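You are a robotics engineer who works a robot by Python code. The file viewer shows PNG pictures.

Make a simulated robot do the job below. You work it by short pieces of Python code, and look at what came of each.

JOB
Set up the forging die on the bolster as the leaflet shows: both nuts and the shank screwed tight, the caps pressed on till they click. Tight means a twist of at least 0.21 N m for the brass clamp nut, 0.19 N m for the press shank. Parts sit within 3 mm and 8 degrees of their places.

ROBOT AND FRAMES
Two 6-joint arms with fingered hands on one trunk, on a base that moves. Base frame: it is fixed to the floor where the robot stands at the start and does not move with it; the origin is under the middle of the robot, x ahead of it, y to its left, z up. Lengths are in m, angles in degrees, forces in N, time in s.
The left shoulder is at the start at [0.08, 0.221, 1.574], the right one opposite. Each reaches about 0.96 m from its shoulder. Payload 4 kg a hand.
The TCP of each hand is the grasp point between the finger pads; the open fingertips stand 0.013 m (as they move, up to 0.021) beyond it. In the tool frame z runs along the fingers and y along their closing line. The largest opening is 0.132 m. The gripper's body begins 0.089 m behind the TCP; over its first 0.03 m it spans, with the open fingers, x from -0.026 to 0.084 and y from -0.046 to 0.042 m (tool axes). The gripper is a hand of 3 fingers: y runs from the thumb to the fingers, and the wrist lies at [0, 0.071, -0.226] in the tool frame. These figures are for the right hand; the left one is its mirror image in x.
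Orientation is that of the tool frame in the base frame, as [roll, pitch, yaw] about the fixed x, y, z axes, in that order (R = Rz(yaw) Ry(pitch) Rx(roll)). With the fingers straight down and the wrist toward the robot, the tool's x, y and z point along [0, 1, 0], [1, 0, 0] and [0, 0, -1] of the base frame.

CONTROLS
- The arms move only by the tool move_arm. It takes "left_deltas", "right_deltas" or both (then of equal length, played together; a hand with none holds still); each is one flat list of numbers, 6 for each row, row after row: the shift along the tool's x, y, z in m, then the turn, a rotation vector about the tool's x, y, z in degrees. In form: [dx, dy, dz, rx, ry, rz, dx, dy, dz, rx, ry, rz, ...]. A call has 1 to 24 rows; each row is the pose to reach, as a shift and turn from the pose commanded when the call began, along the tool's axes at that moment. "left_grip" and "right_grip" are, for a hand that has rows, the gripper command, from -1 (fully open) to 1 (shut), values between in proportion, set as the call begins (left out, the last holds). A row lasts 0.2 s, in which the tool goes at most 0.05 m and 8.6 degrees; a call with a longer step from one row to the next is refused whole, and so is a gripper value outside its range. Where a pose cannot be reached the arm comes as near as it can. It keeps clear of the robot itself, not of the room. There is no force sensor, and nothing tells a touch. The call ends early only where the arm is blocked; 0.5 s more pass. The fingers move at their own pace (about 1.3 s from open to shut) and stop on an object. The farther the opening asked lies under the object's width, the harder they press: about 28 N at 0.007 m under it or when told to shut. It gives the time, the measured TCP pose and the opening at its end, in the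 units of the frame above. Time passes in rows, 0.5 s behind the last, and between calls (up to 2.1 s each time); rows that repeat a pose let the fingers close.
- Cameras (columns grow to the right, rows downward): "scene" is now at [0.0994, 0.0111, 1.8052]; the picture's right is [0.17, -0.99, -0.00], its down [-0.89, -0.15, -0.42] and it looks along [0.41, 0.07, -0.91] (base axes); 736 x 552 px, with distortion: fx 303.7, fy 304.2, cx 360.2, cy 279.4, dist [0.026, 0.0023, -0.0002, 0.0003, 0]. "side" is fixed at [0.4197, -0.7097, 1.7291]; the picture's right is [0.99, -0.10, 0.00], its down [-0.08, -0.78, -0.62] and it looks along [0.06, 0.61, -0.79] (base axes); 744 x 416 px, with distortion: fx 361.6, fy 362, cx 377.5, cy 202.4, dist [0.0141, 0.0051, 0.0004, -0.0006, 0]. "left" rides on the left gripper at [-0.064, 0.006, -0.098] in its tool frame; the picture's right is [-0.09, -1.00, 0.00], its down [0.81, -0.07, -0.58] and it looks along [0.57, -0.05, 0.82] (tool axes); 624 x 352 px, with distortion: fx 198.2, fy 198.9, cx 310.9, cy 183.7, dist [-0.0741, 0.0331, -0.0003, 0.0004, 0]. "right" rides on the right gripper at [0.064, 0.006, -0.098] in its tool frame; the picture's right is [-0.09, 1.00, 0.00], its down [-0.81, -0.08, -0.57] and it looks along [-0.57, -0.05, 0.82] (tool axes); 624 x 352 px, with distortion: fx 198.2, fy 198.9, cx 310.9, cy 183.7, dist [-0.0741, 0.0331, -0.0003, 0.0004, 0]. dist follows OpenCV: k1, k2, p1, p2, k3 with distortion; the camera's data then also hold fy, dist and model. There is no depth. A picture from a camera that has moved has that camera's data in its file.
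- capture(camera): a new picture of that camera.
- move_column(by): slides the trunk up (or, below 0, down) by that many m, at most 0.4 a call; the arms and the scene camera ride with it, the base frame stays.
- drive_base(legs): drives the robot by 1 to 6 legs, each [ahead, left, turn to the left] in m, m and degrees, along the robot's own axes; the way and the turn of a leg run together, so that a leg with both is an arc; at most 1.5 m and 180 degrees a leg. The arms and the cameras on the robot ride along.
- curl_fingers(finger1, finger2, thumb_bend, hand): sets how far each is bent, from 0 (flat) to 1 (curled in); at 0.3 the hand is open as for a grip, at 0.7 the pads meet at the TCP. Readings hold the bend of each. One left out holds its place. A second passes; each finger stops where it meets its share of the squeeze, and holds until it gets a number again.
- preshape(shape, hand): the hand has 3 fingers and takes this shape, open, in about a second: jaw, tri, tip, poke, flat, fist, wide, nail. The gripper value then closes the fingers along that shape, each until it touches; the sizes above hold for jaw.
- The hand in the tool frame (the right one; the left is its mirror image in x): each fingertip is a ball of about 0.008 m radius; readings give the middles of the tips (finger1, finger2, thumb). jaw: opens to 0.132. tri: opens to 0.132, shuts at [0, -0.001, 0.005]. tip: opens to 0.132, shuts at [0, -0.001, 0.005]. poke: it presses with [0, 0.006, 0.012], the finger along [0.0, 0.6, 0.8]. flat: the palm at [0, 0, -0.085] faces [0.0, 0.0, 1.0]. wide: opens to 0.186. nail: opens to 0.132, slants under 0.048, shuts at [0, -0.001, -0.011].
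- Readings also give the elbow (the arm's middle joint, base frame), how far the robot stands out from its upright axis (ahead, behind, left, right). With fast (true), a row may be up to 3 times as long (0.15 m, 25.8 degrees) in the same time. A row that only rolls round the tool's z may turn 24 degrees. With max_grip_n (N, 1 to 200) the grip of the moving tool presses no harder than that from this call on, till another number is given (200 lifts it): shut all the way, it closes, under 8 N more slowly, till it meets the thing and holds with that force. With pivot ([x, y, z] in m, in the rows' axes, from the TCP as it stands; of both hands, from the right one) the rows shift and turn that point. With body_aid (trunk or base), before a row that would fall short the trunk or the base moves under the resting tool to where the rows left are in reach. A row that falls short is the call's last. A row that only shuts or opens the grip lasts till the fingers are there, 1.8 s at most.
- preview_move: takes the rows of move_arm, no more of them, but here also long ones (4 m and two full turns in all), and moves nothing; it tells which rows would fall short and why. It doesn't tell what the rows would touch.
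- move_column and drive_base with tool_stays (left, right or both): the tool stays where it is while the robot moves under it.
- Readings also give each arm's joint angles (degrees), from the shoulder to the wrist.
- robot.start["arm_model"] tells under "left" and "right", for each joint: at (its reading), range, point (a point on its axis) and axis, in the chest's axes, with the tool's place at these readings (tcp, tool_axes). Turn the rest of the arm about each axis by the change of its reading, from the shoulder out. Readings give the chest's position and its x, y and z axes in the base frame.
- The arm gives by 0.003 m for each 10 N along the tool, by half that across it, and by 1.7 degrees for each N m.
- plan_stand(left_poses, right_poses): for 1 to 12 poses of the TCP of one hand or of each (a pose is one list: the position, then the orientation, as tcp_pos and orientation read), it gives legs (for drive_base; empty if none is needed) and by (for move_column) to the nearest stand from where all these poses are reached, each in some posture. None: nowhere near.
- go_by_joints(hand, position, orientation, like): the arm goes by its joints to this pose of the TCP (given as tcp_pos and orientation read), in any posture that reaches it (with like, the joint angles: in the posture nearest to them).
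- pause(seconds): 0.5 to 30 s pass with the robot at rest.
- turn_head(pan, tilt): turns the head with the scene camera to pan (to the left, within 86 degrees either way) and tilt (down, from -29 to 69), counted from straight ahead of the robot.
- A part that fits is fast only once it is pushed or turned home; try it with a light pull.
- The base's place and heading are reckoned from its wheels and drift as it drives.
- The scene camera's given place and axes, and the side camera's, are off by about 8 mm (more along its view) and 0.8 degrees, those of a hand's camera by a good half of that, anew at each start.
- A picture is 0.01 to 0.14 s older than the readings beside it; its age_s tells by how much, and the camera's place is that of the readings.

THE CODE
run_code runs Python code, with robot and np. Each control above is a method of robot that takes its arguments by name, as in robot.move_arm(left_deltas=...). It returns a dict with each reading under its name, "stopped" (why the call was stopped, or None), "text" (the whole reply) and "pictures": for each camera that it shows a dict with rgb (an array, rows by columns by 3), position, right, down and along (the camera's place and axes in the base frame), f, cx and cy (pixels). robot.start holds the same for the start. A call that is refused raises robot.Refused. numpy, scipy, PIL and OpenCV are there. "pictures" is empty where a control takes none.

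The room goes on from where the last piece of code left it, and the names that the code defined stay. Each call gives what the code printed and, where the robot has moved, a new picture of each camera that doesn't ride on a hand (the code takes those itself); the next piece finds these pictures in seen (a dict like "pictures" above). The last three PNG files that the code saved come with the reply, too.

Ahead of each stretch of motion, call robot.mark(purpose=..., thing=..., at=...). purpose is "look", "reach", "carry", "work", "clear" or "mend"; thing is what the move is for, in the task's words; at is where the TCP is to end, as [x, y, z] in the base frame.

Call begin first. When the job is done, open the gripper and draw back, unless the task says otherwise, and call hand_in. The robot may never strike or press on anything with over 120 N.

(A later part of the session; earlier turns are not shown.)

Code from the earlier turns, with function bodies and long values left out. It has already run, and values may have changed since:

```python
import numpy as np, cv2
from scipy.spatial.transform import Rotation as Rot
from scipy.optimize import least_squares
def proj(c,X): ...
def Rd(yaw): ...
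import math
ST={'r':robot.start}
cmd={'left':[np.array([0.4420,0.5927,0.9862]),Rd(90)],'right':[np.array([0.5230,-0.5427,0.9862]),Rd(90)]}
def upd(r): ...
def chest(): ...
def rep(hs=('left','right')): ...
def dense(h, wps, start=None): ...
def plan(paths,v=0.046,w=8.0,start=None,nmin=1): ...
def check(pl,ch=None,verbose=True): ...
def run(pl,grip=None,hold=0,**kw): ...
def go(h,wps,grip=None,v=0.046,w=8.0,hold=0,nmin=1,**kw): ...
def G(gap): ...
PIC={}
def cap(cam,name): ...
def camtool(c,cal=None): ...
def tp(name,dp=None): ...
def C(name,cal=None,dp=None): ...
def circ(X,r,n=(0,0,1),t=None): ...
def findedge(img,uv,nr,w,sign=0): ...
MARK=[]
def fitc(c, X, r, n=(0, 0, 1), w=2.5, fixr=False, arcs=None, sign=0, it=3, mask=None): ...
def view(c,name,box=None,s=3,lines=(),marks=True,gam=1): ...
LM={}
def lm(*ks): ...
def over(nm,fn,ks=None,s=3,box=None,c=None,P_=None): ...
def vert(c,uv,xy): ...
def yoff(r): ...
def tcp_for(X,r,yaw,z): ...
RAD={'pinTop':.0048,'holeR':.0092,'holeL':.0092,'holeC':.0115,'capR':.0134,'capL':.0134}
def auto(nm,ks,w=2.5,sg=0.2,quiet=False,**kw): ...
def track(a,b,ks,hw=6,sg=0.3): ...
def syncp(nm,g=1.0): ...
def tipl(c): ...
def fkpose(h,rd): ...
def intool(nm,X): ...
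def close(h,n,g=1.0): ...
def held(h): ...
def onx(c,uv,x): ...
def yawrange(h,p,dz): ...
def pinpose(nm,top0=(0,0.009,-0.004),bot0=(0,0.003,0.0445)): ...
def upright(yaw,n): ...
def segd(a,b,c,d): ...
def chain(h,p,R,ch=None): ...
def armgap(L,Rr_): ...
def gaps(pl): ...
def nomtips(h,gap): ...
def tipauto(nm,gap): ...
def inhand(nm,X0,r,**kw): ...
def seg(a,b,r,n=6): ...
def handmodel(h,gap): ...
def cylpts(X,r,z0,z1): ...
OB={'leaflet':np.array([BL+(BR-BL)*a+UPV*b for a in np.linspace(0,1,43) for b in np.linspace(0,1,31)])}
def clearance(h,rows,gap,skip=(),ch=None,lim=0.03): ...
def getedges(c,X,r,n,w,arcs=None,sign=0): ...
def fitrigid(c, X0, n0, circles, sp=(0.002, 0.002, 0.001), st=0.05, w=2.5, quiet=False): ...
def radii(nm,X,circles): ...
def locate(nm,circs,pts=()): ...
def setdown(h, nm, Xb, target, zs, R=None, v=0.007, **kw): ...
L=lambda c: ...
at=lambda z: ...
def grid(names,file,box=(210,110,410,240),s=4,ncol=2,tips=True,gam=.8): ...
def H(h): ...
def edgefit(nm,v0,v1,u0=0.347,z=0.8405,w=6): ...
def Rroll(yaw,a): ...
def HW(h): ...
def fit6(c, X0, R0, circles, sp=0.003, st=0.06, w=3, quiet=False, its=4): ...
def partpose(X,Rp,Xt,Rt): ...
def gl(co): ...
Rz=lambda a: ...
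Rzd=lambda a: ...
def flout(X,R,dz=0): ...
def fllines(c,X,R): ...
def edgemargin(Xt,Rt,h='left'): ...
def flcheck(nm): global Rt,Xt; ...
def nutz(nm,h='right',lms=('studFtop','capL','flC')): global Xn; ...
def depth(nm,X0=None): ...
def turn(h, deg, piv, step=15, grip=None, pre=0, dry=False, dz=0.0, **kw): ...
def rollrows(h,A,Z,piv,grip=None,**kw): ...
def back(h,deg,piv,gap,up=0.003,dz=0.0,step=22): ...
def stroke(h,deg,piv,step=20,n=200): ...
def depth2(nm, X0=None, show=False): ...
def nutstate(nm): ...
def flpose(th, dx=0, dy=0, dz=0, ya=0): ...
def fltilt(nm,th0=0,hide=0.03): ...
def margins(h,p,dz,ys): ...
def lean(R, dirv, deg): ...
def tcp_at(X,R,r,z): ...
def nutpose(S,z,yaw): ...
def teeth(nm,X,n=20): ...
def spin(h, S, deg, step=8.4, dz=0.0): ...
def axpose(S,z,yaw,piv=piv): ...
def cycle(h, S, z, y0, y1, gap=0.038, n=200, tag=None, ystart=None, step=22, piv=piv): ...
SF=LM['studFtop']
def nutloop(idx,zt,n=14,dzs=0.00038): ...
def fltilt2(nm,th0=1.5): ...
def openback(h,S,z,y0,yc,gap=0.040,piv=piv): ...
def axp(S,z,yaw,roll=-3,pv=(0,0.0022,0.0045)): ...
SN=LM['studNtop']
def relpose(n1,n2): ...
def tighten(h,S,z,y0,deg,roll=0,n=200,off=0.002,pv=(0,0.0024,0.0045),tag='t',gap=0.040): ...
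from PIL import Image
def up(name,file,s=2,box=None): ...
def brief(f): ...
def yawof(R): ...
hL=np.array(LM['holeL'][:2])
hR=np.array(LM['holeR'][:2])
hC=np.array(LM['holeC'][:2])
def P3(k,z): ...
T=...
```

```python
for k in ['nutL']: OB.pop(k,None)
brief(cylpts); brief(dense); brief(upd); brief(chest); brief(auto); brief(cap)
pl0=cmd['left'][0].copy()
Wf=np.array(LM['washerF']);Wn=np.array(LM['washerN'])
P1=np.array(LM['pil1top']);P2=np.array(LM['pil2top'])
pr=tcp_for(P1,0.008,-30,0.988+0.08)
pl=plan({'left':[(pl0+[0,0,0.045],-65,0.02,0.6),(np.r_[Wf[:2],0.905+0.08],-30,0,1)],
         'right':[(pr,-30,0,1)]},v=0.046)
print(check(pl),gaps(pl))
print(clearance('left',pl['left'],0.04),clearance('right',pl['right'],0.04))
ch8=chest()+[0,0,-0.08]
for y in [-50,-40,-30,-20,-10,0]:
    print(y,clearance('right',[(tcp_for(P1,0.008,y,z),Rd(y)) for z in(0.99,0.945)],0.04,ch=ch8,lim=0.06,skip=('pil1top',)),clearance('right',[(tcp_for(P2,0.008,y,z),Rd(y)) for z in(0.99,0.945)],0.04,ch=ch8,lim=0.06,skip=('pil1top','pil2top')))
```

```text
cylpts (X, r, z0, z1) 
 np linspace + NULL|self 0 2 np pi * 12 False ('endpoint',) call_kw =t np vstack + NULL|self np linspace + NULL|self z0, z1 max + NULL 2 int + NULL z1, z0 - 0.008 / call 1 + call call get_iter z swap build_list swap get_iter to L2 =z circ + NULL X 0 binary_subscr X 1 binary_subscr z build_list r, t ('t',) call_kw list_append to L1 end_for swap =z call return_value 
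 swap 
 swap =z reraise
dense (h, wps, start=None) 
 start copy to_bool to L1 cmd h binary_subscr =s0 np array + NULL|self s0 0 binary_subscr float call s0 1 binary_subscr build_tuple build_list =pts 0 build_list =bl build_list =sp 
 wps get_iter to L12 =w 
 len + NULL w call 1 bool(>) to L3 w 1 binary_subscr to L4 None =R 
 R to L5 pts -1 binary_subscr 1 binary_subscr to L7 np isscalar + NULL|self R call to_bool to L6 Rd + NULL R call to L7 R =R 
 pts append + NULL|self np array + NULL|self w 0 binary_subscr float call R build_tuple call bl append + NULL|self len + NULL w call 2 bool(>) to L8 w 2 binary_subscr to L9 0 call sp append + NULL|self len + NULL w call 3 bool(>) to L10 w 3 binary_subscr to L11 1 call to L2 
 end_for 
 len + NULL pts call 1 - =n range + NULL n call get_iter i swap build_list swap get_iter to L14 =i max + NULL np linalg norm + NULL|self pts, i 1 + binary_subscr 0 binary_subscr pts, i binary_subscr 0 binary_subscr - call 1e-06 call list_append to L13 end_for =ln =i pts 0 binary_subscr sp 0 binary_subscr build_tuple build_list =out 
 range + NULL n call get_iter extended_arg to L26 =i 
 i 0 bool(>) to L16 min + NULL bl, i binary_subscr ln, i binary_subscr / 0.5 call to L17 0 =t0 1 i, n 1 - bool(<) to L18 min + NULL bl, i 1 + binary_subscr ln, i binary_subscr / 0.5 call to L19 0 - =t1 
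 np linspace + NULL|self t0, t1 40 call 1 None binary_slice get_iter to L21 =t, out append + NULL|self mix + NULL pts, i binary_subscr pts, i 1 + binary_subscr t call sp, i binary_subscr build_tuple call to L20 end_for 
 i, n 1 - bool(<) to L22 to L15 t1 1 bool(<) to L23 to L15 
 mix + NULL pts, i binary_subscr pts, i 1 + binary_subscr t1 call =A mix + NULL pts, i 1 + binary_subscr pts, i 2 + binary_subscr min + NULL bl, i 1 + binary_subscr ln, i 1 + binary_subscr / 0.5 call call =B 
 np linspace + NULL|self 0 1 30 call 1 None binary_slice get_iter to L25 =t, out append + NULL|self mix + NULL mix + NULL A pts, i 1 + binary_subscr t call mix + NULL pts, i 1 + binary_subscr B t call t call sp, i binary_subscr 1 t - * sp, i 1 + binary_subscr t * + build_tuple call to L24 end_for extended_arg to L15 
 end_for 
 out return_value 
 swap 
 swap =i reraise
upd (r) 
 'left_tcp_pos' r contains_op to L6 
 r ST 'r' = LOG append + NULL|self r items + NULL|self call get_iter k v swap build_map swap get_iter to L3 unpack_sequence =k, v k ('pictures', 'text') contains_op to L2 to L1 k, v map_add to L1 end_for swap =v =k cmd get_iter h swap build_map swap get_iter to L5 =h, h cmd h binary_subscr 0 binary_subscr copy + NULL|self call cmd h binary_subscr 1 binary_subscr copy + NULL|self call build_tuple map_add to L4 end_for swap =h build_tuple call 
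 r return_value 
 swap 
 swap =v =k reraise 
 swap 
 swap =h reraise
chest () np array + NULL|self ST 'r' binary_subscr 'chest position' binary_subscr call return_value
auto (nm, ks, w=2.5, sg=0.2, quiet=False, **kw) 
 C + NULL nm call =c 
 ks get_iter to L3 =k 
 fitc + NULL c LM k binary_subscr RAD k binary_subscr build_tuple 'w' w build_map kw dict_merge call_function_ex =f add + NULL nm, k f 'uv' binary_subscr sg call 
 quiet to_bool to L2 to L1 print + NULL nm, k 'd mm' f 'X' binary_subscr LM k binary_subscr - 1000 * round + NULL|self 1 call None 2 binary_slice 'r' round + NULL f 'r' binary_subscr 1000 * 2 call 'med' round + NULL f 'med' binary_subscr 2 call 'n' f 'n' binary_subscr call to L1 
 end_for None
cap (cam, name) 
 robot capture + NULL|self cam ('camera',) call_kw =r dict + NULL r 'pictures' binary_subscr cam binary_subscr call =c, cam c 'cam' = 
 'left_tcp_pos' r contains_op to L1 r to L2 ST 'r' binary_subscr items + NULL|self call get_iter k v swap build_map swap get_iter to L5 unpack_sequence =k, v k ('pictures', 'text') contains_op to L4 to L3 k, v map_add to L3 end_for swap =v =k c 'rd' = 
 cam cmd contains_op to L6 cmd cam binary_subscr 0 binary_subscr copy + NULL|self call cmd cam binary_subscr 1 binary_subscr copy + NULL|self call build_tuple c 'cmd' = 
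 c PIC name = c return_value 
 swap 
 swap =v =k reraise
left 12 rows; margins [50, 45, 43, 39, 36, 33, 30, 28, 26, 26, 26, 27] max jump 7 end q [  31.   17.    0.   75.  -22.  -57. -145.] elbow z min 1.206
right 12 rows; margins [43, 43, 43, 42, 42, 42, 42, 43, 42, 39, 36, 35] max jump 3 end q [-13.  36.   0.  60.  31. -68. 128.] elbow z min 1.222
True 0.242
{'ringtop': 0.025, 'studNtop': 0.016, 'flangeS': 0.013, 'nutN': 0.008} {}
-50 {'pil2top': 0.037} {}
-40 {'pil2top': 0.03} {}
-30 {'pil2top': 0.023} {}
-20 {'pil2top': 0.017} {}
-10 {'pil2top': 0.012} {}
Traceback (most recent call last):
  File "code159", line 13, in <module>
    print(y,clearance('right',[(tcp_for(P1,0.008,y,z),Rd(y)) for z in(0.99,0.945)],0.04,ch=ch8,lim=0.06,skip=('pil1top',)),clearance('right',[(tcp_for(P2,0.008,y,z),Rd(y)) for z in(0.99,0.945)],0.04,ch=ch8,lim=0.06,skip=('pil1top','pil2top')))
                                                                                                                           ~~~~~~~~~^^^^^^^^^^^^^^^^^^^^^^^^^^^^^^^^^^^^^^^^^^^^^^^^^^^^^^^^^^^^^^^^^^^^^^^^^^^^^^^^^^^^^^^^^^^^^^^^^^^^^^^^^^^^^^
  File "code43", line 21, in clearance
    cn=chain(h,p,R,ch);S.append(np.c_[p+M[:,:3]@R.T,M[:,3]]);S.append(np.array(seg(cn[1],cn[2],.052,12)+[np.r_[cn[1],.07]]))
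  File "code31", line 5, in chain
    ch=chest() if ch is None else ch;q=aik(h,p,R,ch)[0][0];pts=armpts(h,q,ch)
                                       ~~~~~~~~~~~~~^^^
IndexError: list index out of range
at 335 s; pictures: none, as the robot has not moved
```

```python
pr=tcp_for(P1,0.008,-40,0.993+0.08)
pl=plan({'left':[(pl0+[0,0,0.05],-65,0.02,0.6),(np.r_[Wf[:2],0.90+0.08],-30,0,1)],
         'right':[(pr,-40,0,1)]},v=0.046)
assert check(pl)
robot.mark(purpose='reach',thing='guide pillar',at=list(map(float,pr-[0,0,0.08])))
run(pl);rep()
r=upd(robot.move_column(by=-0.08))
for h in cmd: cmd[h][0]=cmd[h][0]-[0,0,0.08]
rep();print(r['trunk travel left (down, up)'],r['stopped'])
cap('right','u0');cap('left','u0l')
up('u0','a.png',2);up('u0l','b.png',2)
print(RAD)
```

```text
left 13 rows; margins [50, 45, 43, 41, 37, 34, 31, 29, 27, 27, 26, 27, 27] max jump 7 end q [  31.   17.    0.   74.  -22.  -57. -145.] elbow z min 1.206
right 13 rows; margins [43, 42, 40, 39, 38, 37, 36, 35, 35, 34, 33, 33, 32] max jump 3 end q [-14.  34.   0.  63.  25. -65. 140.] elbow z min 1.222
left t 338.8 pos [0.5313 0.5356 0.9772] err mm [-0.2 -0.7 -2.8] rot [-0.15 -0.26  0.  ] gap 0.0391 q [31.7, 16.0, 0.0, 76.0, -21.1, -57.0, -145.6] chest z 1.5822 stopped None
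right t 338.8 pos [ 0.694  -0.026   1.0721] err mm [ 1.6  1.  -0.9] rot [-0.04  0.42  0.3 ] gap 0.0404 q [-13.7, 33.8, 0.0, 64.0, 24.8, -66.1, 139.8] chest z 1.5822 stopped None
left t 340.3 pos [0.5318 0.5358 0.8991] err mm [ 0.3 -0.5 -0.9] rot [-0.06 -0.31  0.  ] gap 0.0391 q [31.6, 16.1, 0.0, 75.6, -21.1, -56.8, -145.4] chest z 1.503 stopped None
right t 340.3 pos [ 0.6942 -0.0271  0.9922] err mm [ 1.8 -0.1 -0.8] rot [-0.1   0.35  0.3 ] gap 0.0404 q [-13.7, 33.8, 0.0, 63.8, 24.8, -66.0, 139.7] chest z 1.503 stopped None
[-0.756, 0.084] None
{'pinTop': 0.0048, 'holeR': 0.0092, 'holeL': 0.0092, 'holeC': 0.0115, 'capR': 0.0134, 'capL': 0.0134, 'studNtop': 0.0029, 'studFtop': 0.0029, 'washerF': 0.0176, 'blueN': 0.012, 'blueF': 0.012, 'nutL': 0.0135, 'nutR': 0.0041, 'die': 0.0198, 'ringtop': 0.029, 'fl1': 0.0046, 'fl2': 0.0046, 'flange': 0.018, 'flC': 0.018, 'washerN': 0.0107}
at 340 s; pictures: scene, side, a.png, b.png
```

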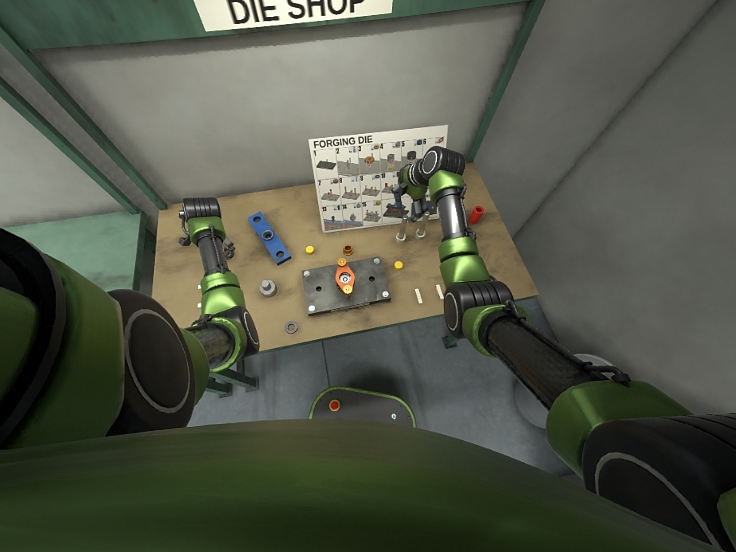

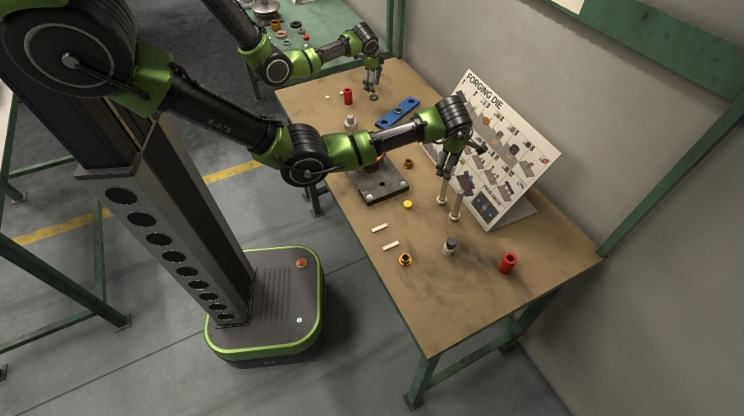

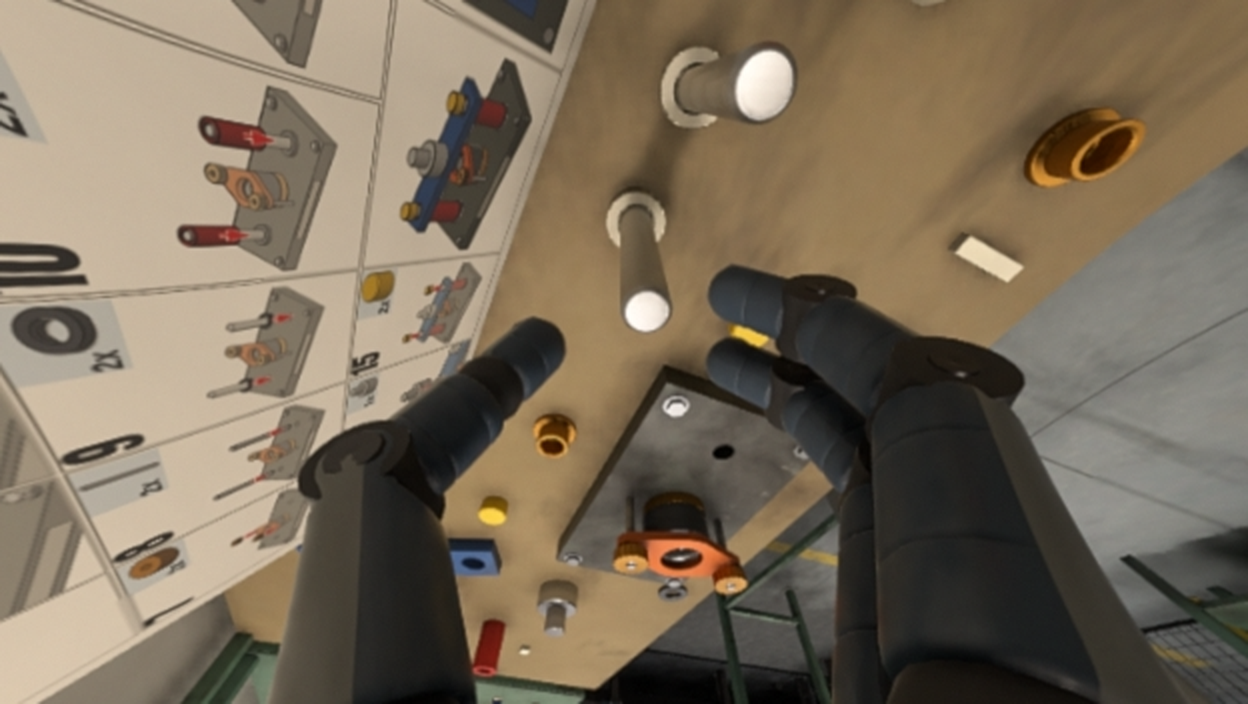

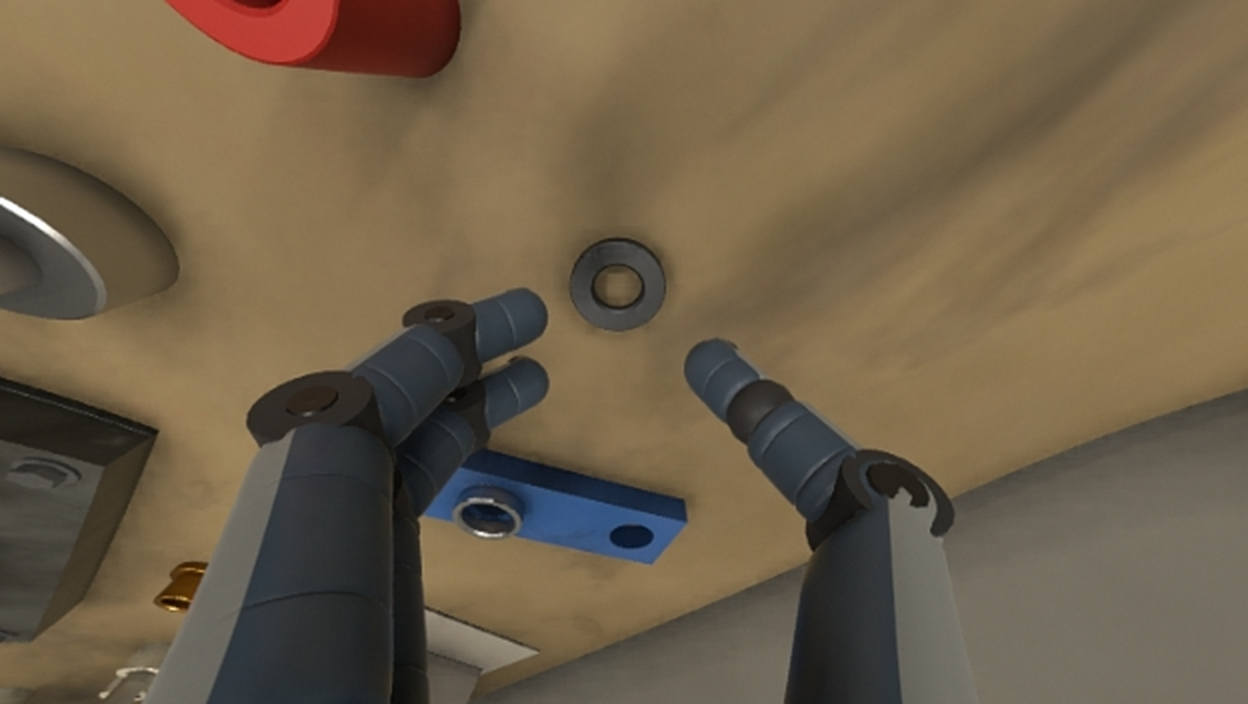

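```python
MARK.clear()
c=C('u0')
f=fitc(c,P1,0.0068,w=2.5);print({k:(np.round(v,4) if k in('X','r','med','n','uv') else None) for k,v in f.items()})
f2=fitc(c,P2,0.0068,w=3);print(np.round(f2['X'],4),f2['r'])
p,R=tp('u0');print('tp',p,'inhand',R.T@(f['X']-p))
ls=[circ(np.r_[P1[:2],z],0.008) for z in (0.965,0.9,0.857)]+[circ(np.r_[P1[:2],0.857],0.016)]+[circ(np.r_[P2[:2],z],0.008) for z in (0.965,0.857)]+[circ(np.r_[P2[:2],0.857],0.016)]
view(c,'a.png',box=(270,10,420,190),s=6,lines=ls)
im=Image.fromarray(PIC['u0']['rgb']).crop((0,0,310,300)).rotate(-100,expand=True,resample=Image.BICUBIC);im=im.resize((im.width*4,im.height*4),Image.LANCZOS);im.save('b.png')
```

```text
{'X': array([ 0.6896, -0.0292,  0.9671]), 'r': np.float64(0.0074), 'uv': array([322.9662, 155.5495]), 'med': np.float64(0.132), 'n': np.int64(72)}
[ 0.7151 -0.0942  0.9671] 0.007308724656126496
tp [ 0.6943 -0.0273  0.9927] inhand [-0.0022  0.0043  0.0256]
Traceback (most recent call last):
  File "code161", line 7, in <module>
    view(c,'a.png',box=(270,10,420,190),s=6,lines=ls)
    ~~~~^^^^^^^^^^^^^^^^^^^^^^^^^^^^^^^^^^^^^^^^^^^^^
  File "code11", line 73, in view
    for L in lines: cv2.polylines(im,[T(L)],False,(0,255,255),1,cv2.LINE_AA,4)
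                                      ~^^^
  File "code11", line 72, in <lambda>
    T=lambda u:np.round(((np.array(u)-box[:2]+.5)*s-.5)*16).astype(np.int32)
                          ~~~~~~~~~~~^~~~~~~~
ValueError: operands could not be broadcast together with shapes (73,3) (2,)
at 340 s; pictures: none, as the robot has not moved
```

```python
view(c,'a.png',box=(270,10,420,190),s=6,lines=[proj(c,l) for l in ls])
im=Image.fromarray(PIC['u0']['rgb']).crop((0,0,310,300)).rotate(-100,expand=True,resample=Image.BICUBIC);im=im.resize((im.width*4,im.height*4),Image.LANCZOS);im.save('b.png')
```

```text
at 340 s; pictures: a.png, b.png
```

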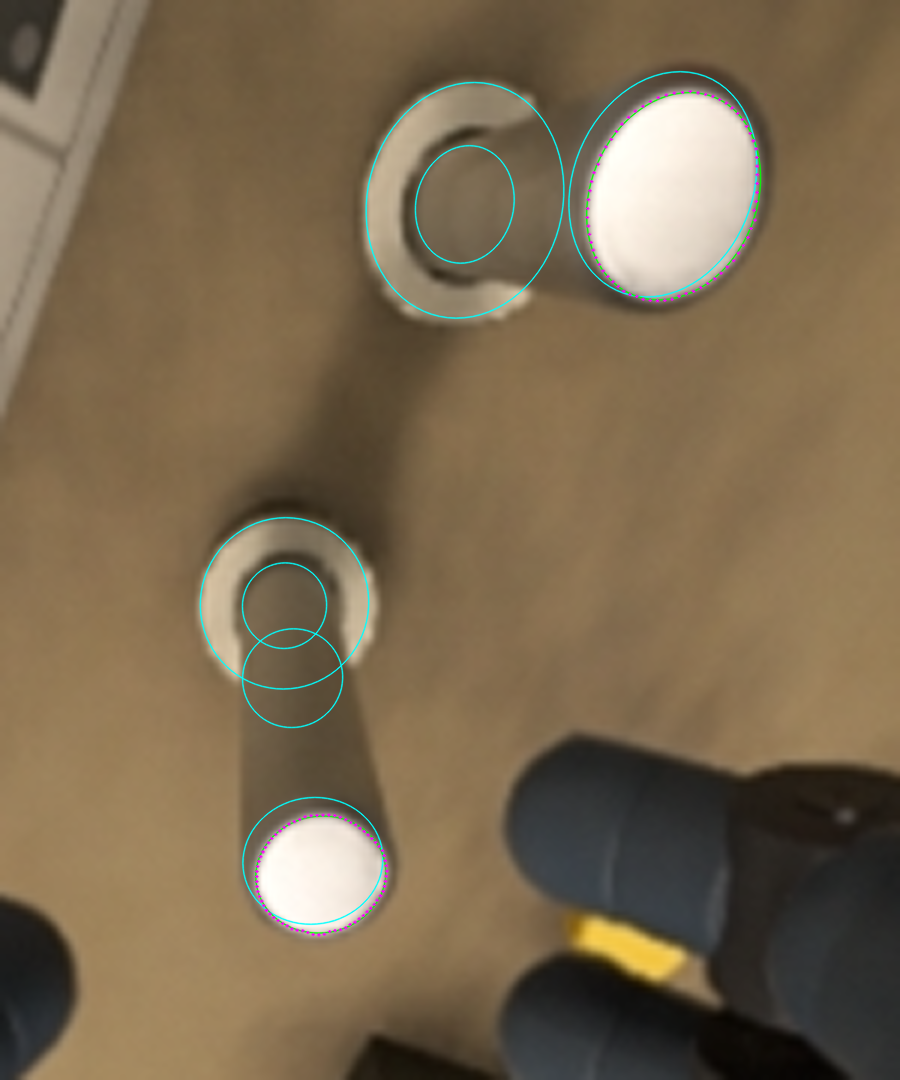

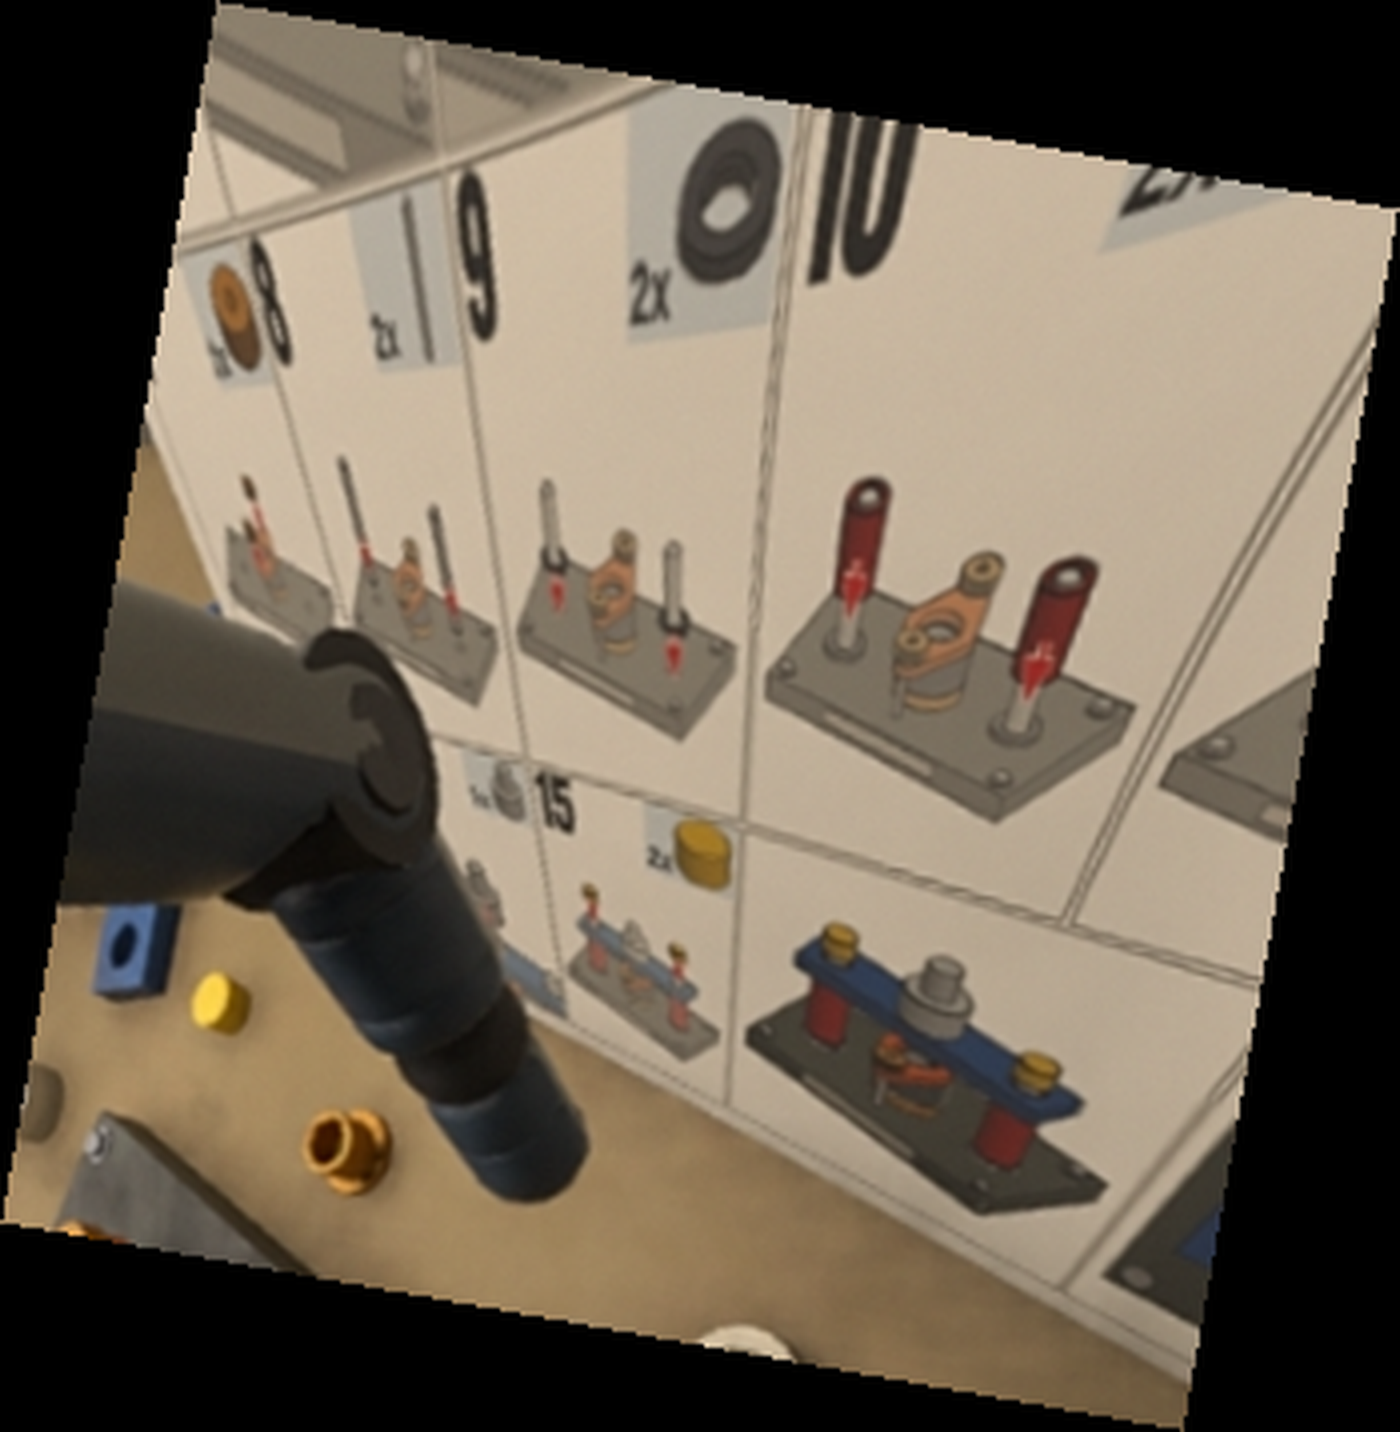

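```python
P1m=f['X'].copy();P2m=f2['X'].copy();MARK.clear()
syncp('u0')
pg=tcp_for(P1m,0.009,-40,0.946)
robot.mark(purpose='reach',thing='guide pillar',at=list(map(float,pg)))
go('right',[(np.r_[pg[:2],0.975],-40,0.005,1),(pg,-40,0,1)],v=0.018,grip=G(0.032))
close('right',8)
cap('right','u1')
grid(['u1'],'a.png',box=(230,70,400,240),s=6,ncol=1)
```

```text
right t 341.7 pos [ 0.6925 -0.0268  0.9469] err mm [1.2 0.5 0.9] rot [-0.14 -0.01 -0.1 ] gap 0.0309 q [-13.9, 33.3, 0.0, 56.8, 26.2, -58.4, 136.5] chest z 1.5031 stopped None
right t 344.6 pos [ 0.6928 -0.0273  0.947 ] err mm [ 1.5 -0.   1. ] rot [-0.14 -0.01 -0.1 ] gap 0.0101 q [-13.9, 33.2, 0.0, 56.8, 26.2, -58.5, 136.6] chest z 1.5031 stopped None
tips [[0.0116, 0.0132, 0.0052], [-0.0115, 0.0103, 0.0049], [0.0003, -0.0133, 0.0035]] [0.67, 0.69, 0.67]
at 345 s; pictures: scene, side, a.png
```

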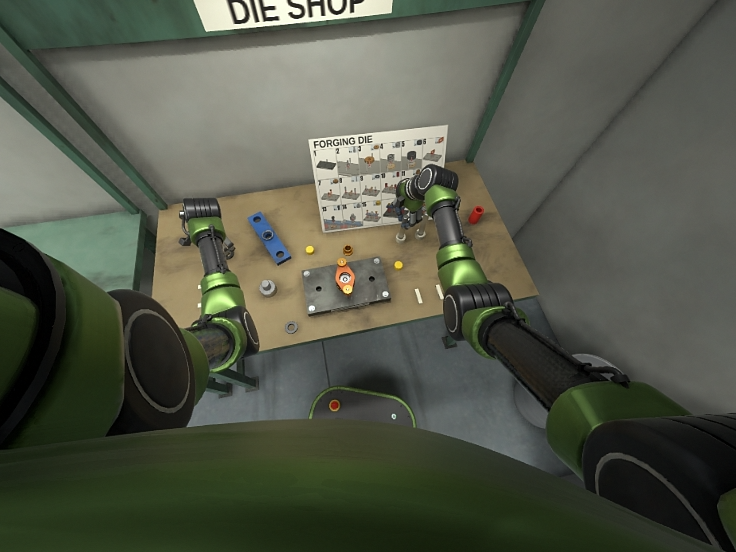

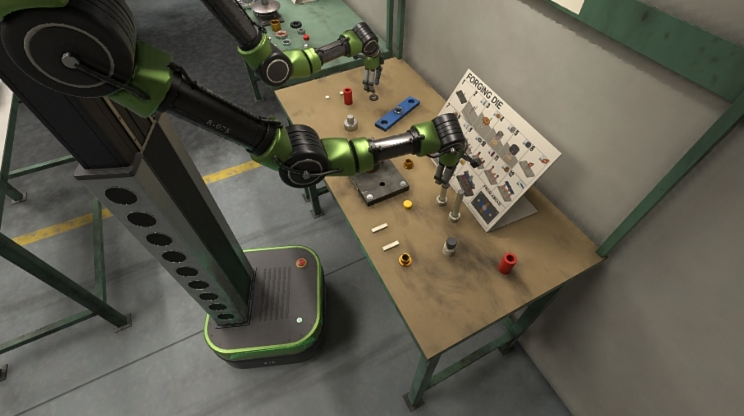

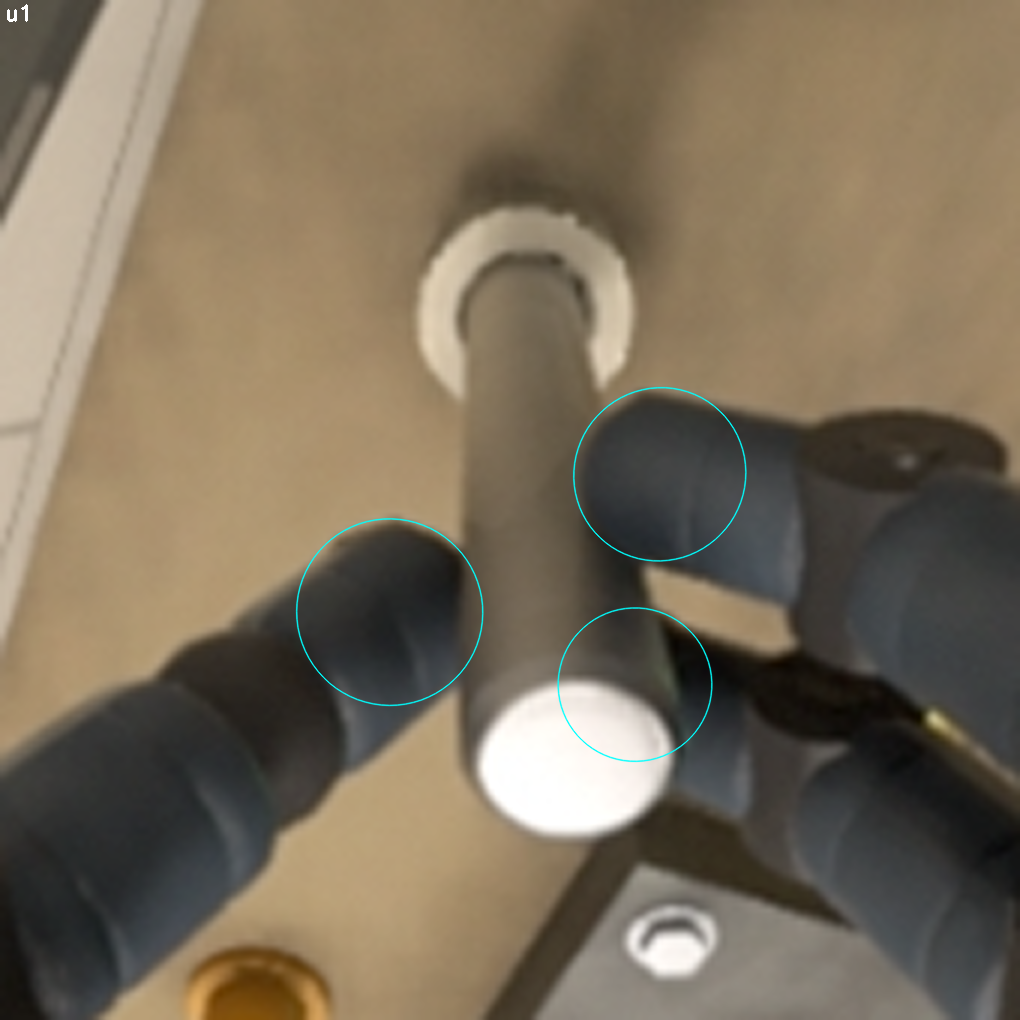

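```python
p0=cmd['right'][0].copy()
robot.mark(purpose='carry',thing='guide pillar',at=[float(hL[0]),float(hL[1]),0.951])
go('right',[(p0+[0,0,0.022],-40,0,0.5),(p0+[0,0,0.045],-40,0,1)],v=0.014)
print(ST['r']['right_fingertips'])
cap('right','u2')
grid(['u1','u2'],'a.png',box=(260,80,380,230),s=6,ncol=2)
```

```text
right t 346.3 pos [ 0.6916 -0.0265  0.9918] err mm [0.3 0.8 0.8] rot [ 0.   0.  -0.3] gap 0.0102 q [-13.9, 32.8, 0.0, 65.1, 24.4, -65.6, 140.4] chest z 1.5031 stopped None
[[0.0116, 0.0132, 0.0052], [-0.0115, 0.0103, 0.0049], [0.0003, -0.0133, 0.0035]]
at 346 s; pictures: scene, side, a.png
```

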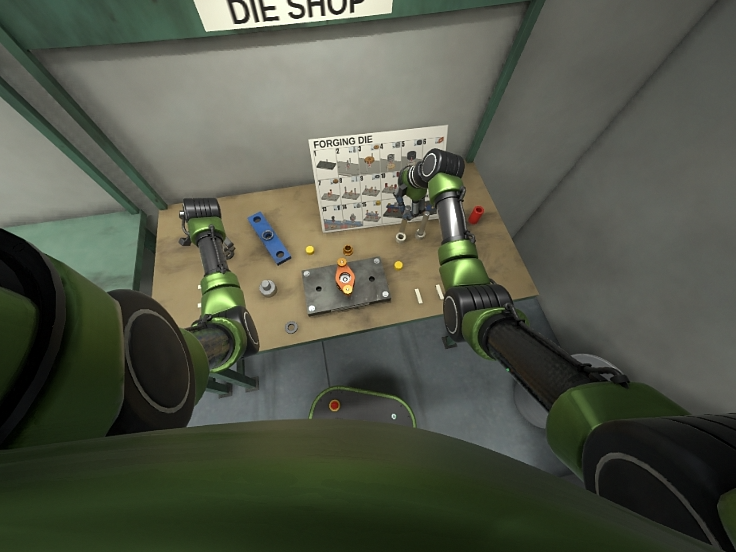

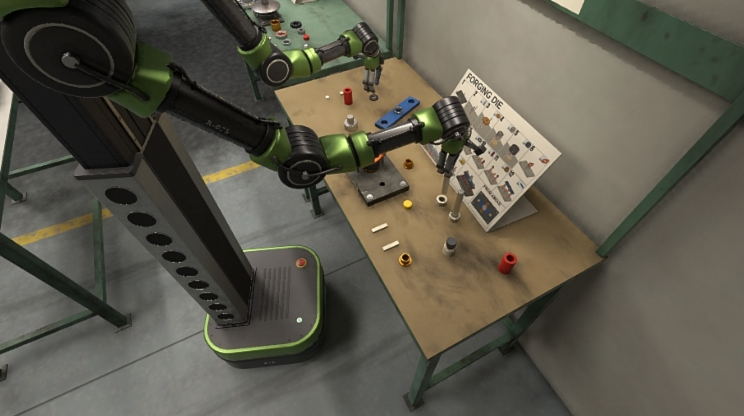

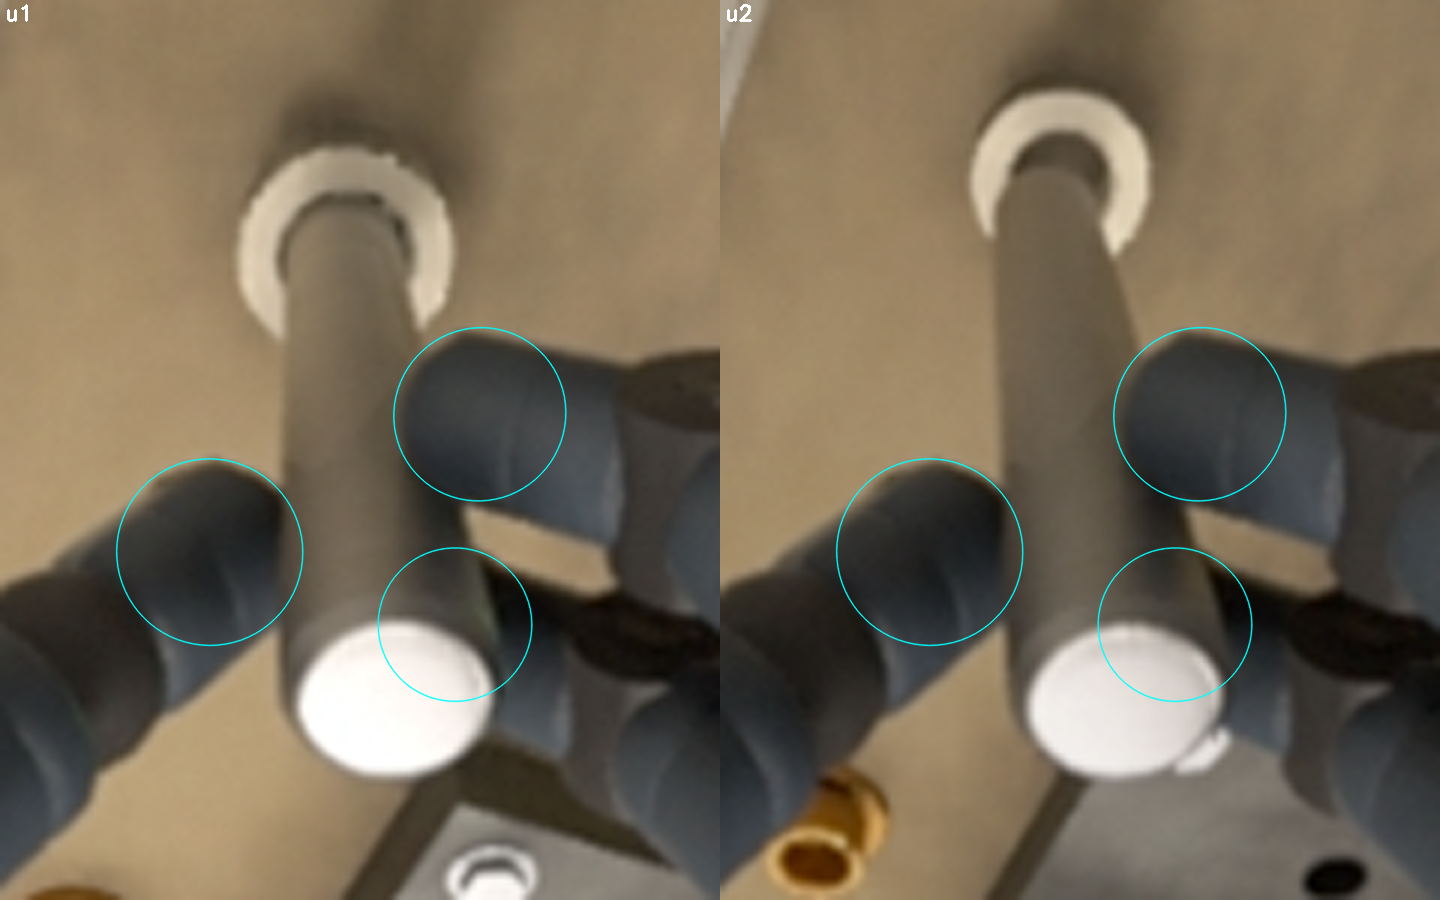

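```python
def rodpts(c,T,n,L,r,rt,segs,barc=True,top=True):
    # returns 3D pts, 3D outward pts, group
    o=np.array(c['position']);n=n/np.linalg.norm(n)
    e=(o-T)-((o-T)@n)*n;d=np.linalg.norm(e);e/=d;b=np.cross(n,e)
    P=[];Q=[];g=[]
    if top:
        for t in np.radians(np.arange(0,360,8)):
            w=math.cos(t)*e+math.sin(t)*b;P.append(T+rt*w);Q.append(T+(rt+.001)*w);g.append(0)
    a=math.acos(r/d)
    for sgn,rs in segs:
        w=math.cos(a)*e+sgn*math.sin(a)*b
        for s in rs: P.append(T+s*n+r*w);Q.append(T+s*n+(r+.001)*w);g.append(1)
    if barc:
        for t in np.radians(np.arange(-50,51,8)):
            w=math.cos(t)*e+math.sin(t)*b;P.append(T+(L-.0013)*n+r*w);Q.append(T+(L-.0013)*n+(r+.001)*w);g.append(2)
    return np.array(P),np.array(Q),np.array(g)
def fitrod(c,T0,n0,L=0.126,r=0.009,rt=0.0074,segs=None,barc=True,fixr=True,ws=(4,3,2,2),sz=0.002,top=True):
    if segs is None: segs=[(1,np.linspace(.06,.12,16)),(-1,np.linspace(.06,.12,16))]
    x=np.r_[T0,n0[0]/n0[2],n0[1]/n0[2],r];x0=x.copy();sg=np.sign(n0[2])
    def M(x): return rodpts(c,x[:3],sg*np.array([x[3],x[4],1.]),L,x[5],rt,segs,barc,top)
    for w in ws:
        P,Q,g=M(x);uv=proj(c,P);nr=proj(c,Q)-uv;nr/=np.linalg.norm(nr,axis=1)[:,None]
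        e,ok,st=findedge(c['rgb'],uv,nr,w,0)
        def f(x):
            d=((proj(c,M(x)[0])-e)*nr).sum(1)[ok]
            return np.r_[d,(x[2]-x0[2])/sz*.3,(x[5]-r)/(1e-5 if fixr else .002)*.3]
        s=least_squares(f,x,loss='cauchy',f_scale=.35,x_scale=[.001]*3+[.01]*2+[.001]);x=s.x
    n=sg*np.array([x[3],x[4],1.]);n/=np.linalg.norm(n)
    d=((proj(c,M(x)[0])-e)*nr).sum(1)
    print('top',(x[:3]*1e3).round(1),'bottom',((x[:3]+L*n)*1e3).round(1),'tilt',np.degrees(x[3:5]).round(2),'r',round(x[5]*1e3,2),'med',[round(float(np.median(np.abs(d[(g==k)&ok]))),2) if ((g==k)&ok).any() else None for k in range(3)])
    return dict(T=x[:3],n=n,B=x[:3]+L*n,uv=proj(c,M(x)[0]),e=e[ok])
def showfit(nm,fs,file,box,s=6):
    im=np.array(Image.fromarray(PIC[nm]['rgb']).crop(box).resize(((box[2]-box[0])*s,(box[3]-box[1])*s),Image.BICUBIC))
    im=(255*(im/255.)**.75).astype(np.uint8)
    for F in fs:
        for key,col in(('e',(255,0,255)),('uv',(0,255,0))):
            for u in F.get(key,[]):
                cv2.circle(im,tuple(np.round(((np.array(u)-box[:2]+.5)*s-.5)*16).astype(int).tolist()),20,col,-1,cv2.LINE_AA,4)
    Image.fromarray(im).save(file)
ct=camtool(PIC['u1'])
F1=fitrod(ct,np.array([0,.0025,-.02]),np.array([0,0,1.]),segs=[(1,np.linspace(.06,.10,16)),(-1,np.linspace(.06,.10,16))],barc=False,fixr=False)
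ct=camtool(PIC['u2'])
F2=fitrod(ct,F1['T'],np.array([0,-.02,1.]),fixr=False)
showfit('u2',[F2],'a.png',(280,90,360,220),8)
```

```text
top [  1.7   3.3 -23.5] bottom [  0.8   1.2 102.5] tilt [-0.39 -0.96] r 8.87 med [0.09, 0.17, None]
top [  1.6   4.  -23.7] bottom [  2.9  -0.8 102.2] tilt [ 0.57 -2.18] r 8.79 med [0.09, 0.13, 0.11]
at 346 s; pictures: a.png
```

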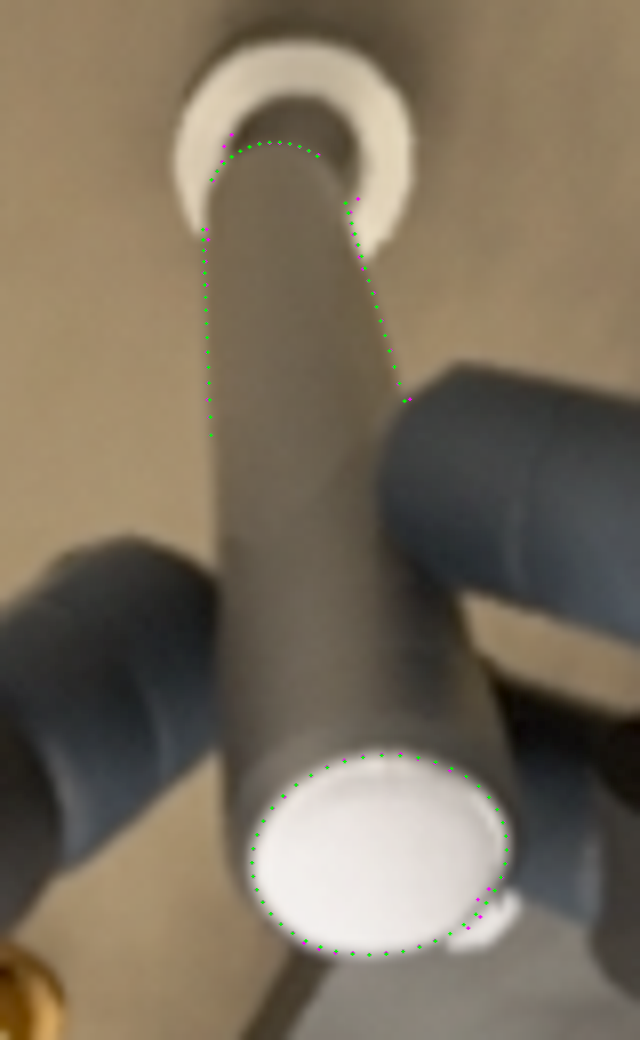

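```python
F2=fitrod(ct,F1['T'],np.array([0,-.02,1.]),L=0.129,r=0.0089)
def plumb(n,yaw):
    # hand rotation for which the in-hand axis n points straight down
    n=np.array(n)/np.linalg.norm(n);ax=np.cross(n,[0,0,1.]);s=np.linalg.norm(ax)
    Q=Rot.from_rotvec(ax/s*math.asin(s)).as_matrix() if s>1e-9 else np.eye(3)
    return Rd(yaw)@Q
Rh=plumb(F2['n'],0);print(Rh@F2['n'])
ph=np.r_[hL,0.8655+0.007]-Rh@F2['B'];print(ph)
w=[(np.array([0.585,0.175,1.0]),plumb(F2['n'],-12),0.07,1),(ph+[0.012,0.0,0.012],Rh,0.012,1),(ph,Rh,0,0.5)]
pl=plan({'right':w},v=0.03,w=6)
check(pl);print(gaps({**pl,'left':[tuple(cmd['left'])]*len(pl['right'])}),clearance('right',pl['right'],0.01,skip=('pil1top',)))
Bs=np.array([p+R@F2['B'] for p,R in pl['right']]);print(Bs.round(3));print(np.linalg.norm(Bs[:,:2]-SF[:2],axis=1).min())
```

```text
top [  1.5   4.  -23.6] bottom [  2.   -0.9 105.3] tilt [ 0.21 -2.16] r 8.9 med [0.11, 0.1, 0.11]
[-0. -0. -1.]
[0.4478 0.2066 0.9778]
right 14 rows; margins [33, 33, 34, 35, 36, 37, 37, 38, 38, 39, 38, 38, 38, 38] max jump 4 end q [-45.  22.   0.  80.  27. -75. 134.] elbow z min 1.17
0.201 {}
[[ 0.686 -0.014  0.886]
 [ 0.672  0.012  0.887]
 [ 0.658  0.038  0.889]
 [ 0.644  0.063  0.89 ]
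 [ 0.63   0.089  0.891]
 [ 0.617  0.115  0.892]
 [ 0.6    0.139  0.893]
 [ 0.58   0.159  0.893]
 [ 0.555  0.176  0.892]
 [ 0.528  0.186  0.89 ]
 [ 0.5    0.194  0.888]
 [ 0.472  0.201  0.885]
 [ 0.454  0.203  0.877]
 [ 0.449  0.203  0.872]]
0.04526689751786541
at 346 s; pictures: none, as the robot has not moved
```

```python
run(pl);rep()
cap('right','u3')
ct=camtool(PIC['u3'])
F3=fitrod(ct,F2['T'],F2['n'],L=0.129,r=0.0089)
showfit('u3',[F3],'a.png',(270,80,370,220),8)
up('u3','b.png',2)
```

```text
left t 350.1 pos [0.5328 0.5373 0.8976] err mm [ 1.3  1.  -2.4] rot [-0.06 -0.31  0.  ] gap 0.0391 q [31.5, 16.2, 0.0, 75.4, -21.3, -56.7, -145.3] chest z 1.5039 stopped None
right t 350.1 pos [0.4487 0.2072 0.9764] err mm [ 0.9  0.6 -1.4] rot [-0.14 -0.11 -0.1 ] gap 0.0087 q [-44.8, 21.7, 0.0, 80.8, 26.7, -75.3, 134.4] chest z 1.5039 stopped None
top [  1.1   3.6 -21.6] bottom [  2.9  -1.4 107.3] tilt [ 0.78 -2.23] r 8.9 med [0.26, 0.46, 0.14]
at 350 s; pictures: scene, side, a.png, b.png
```

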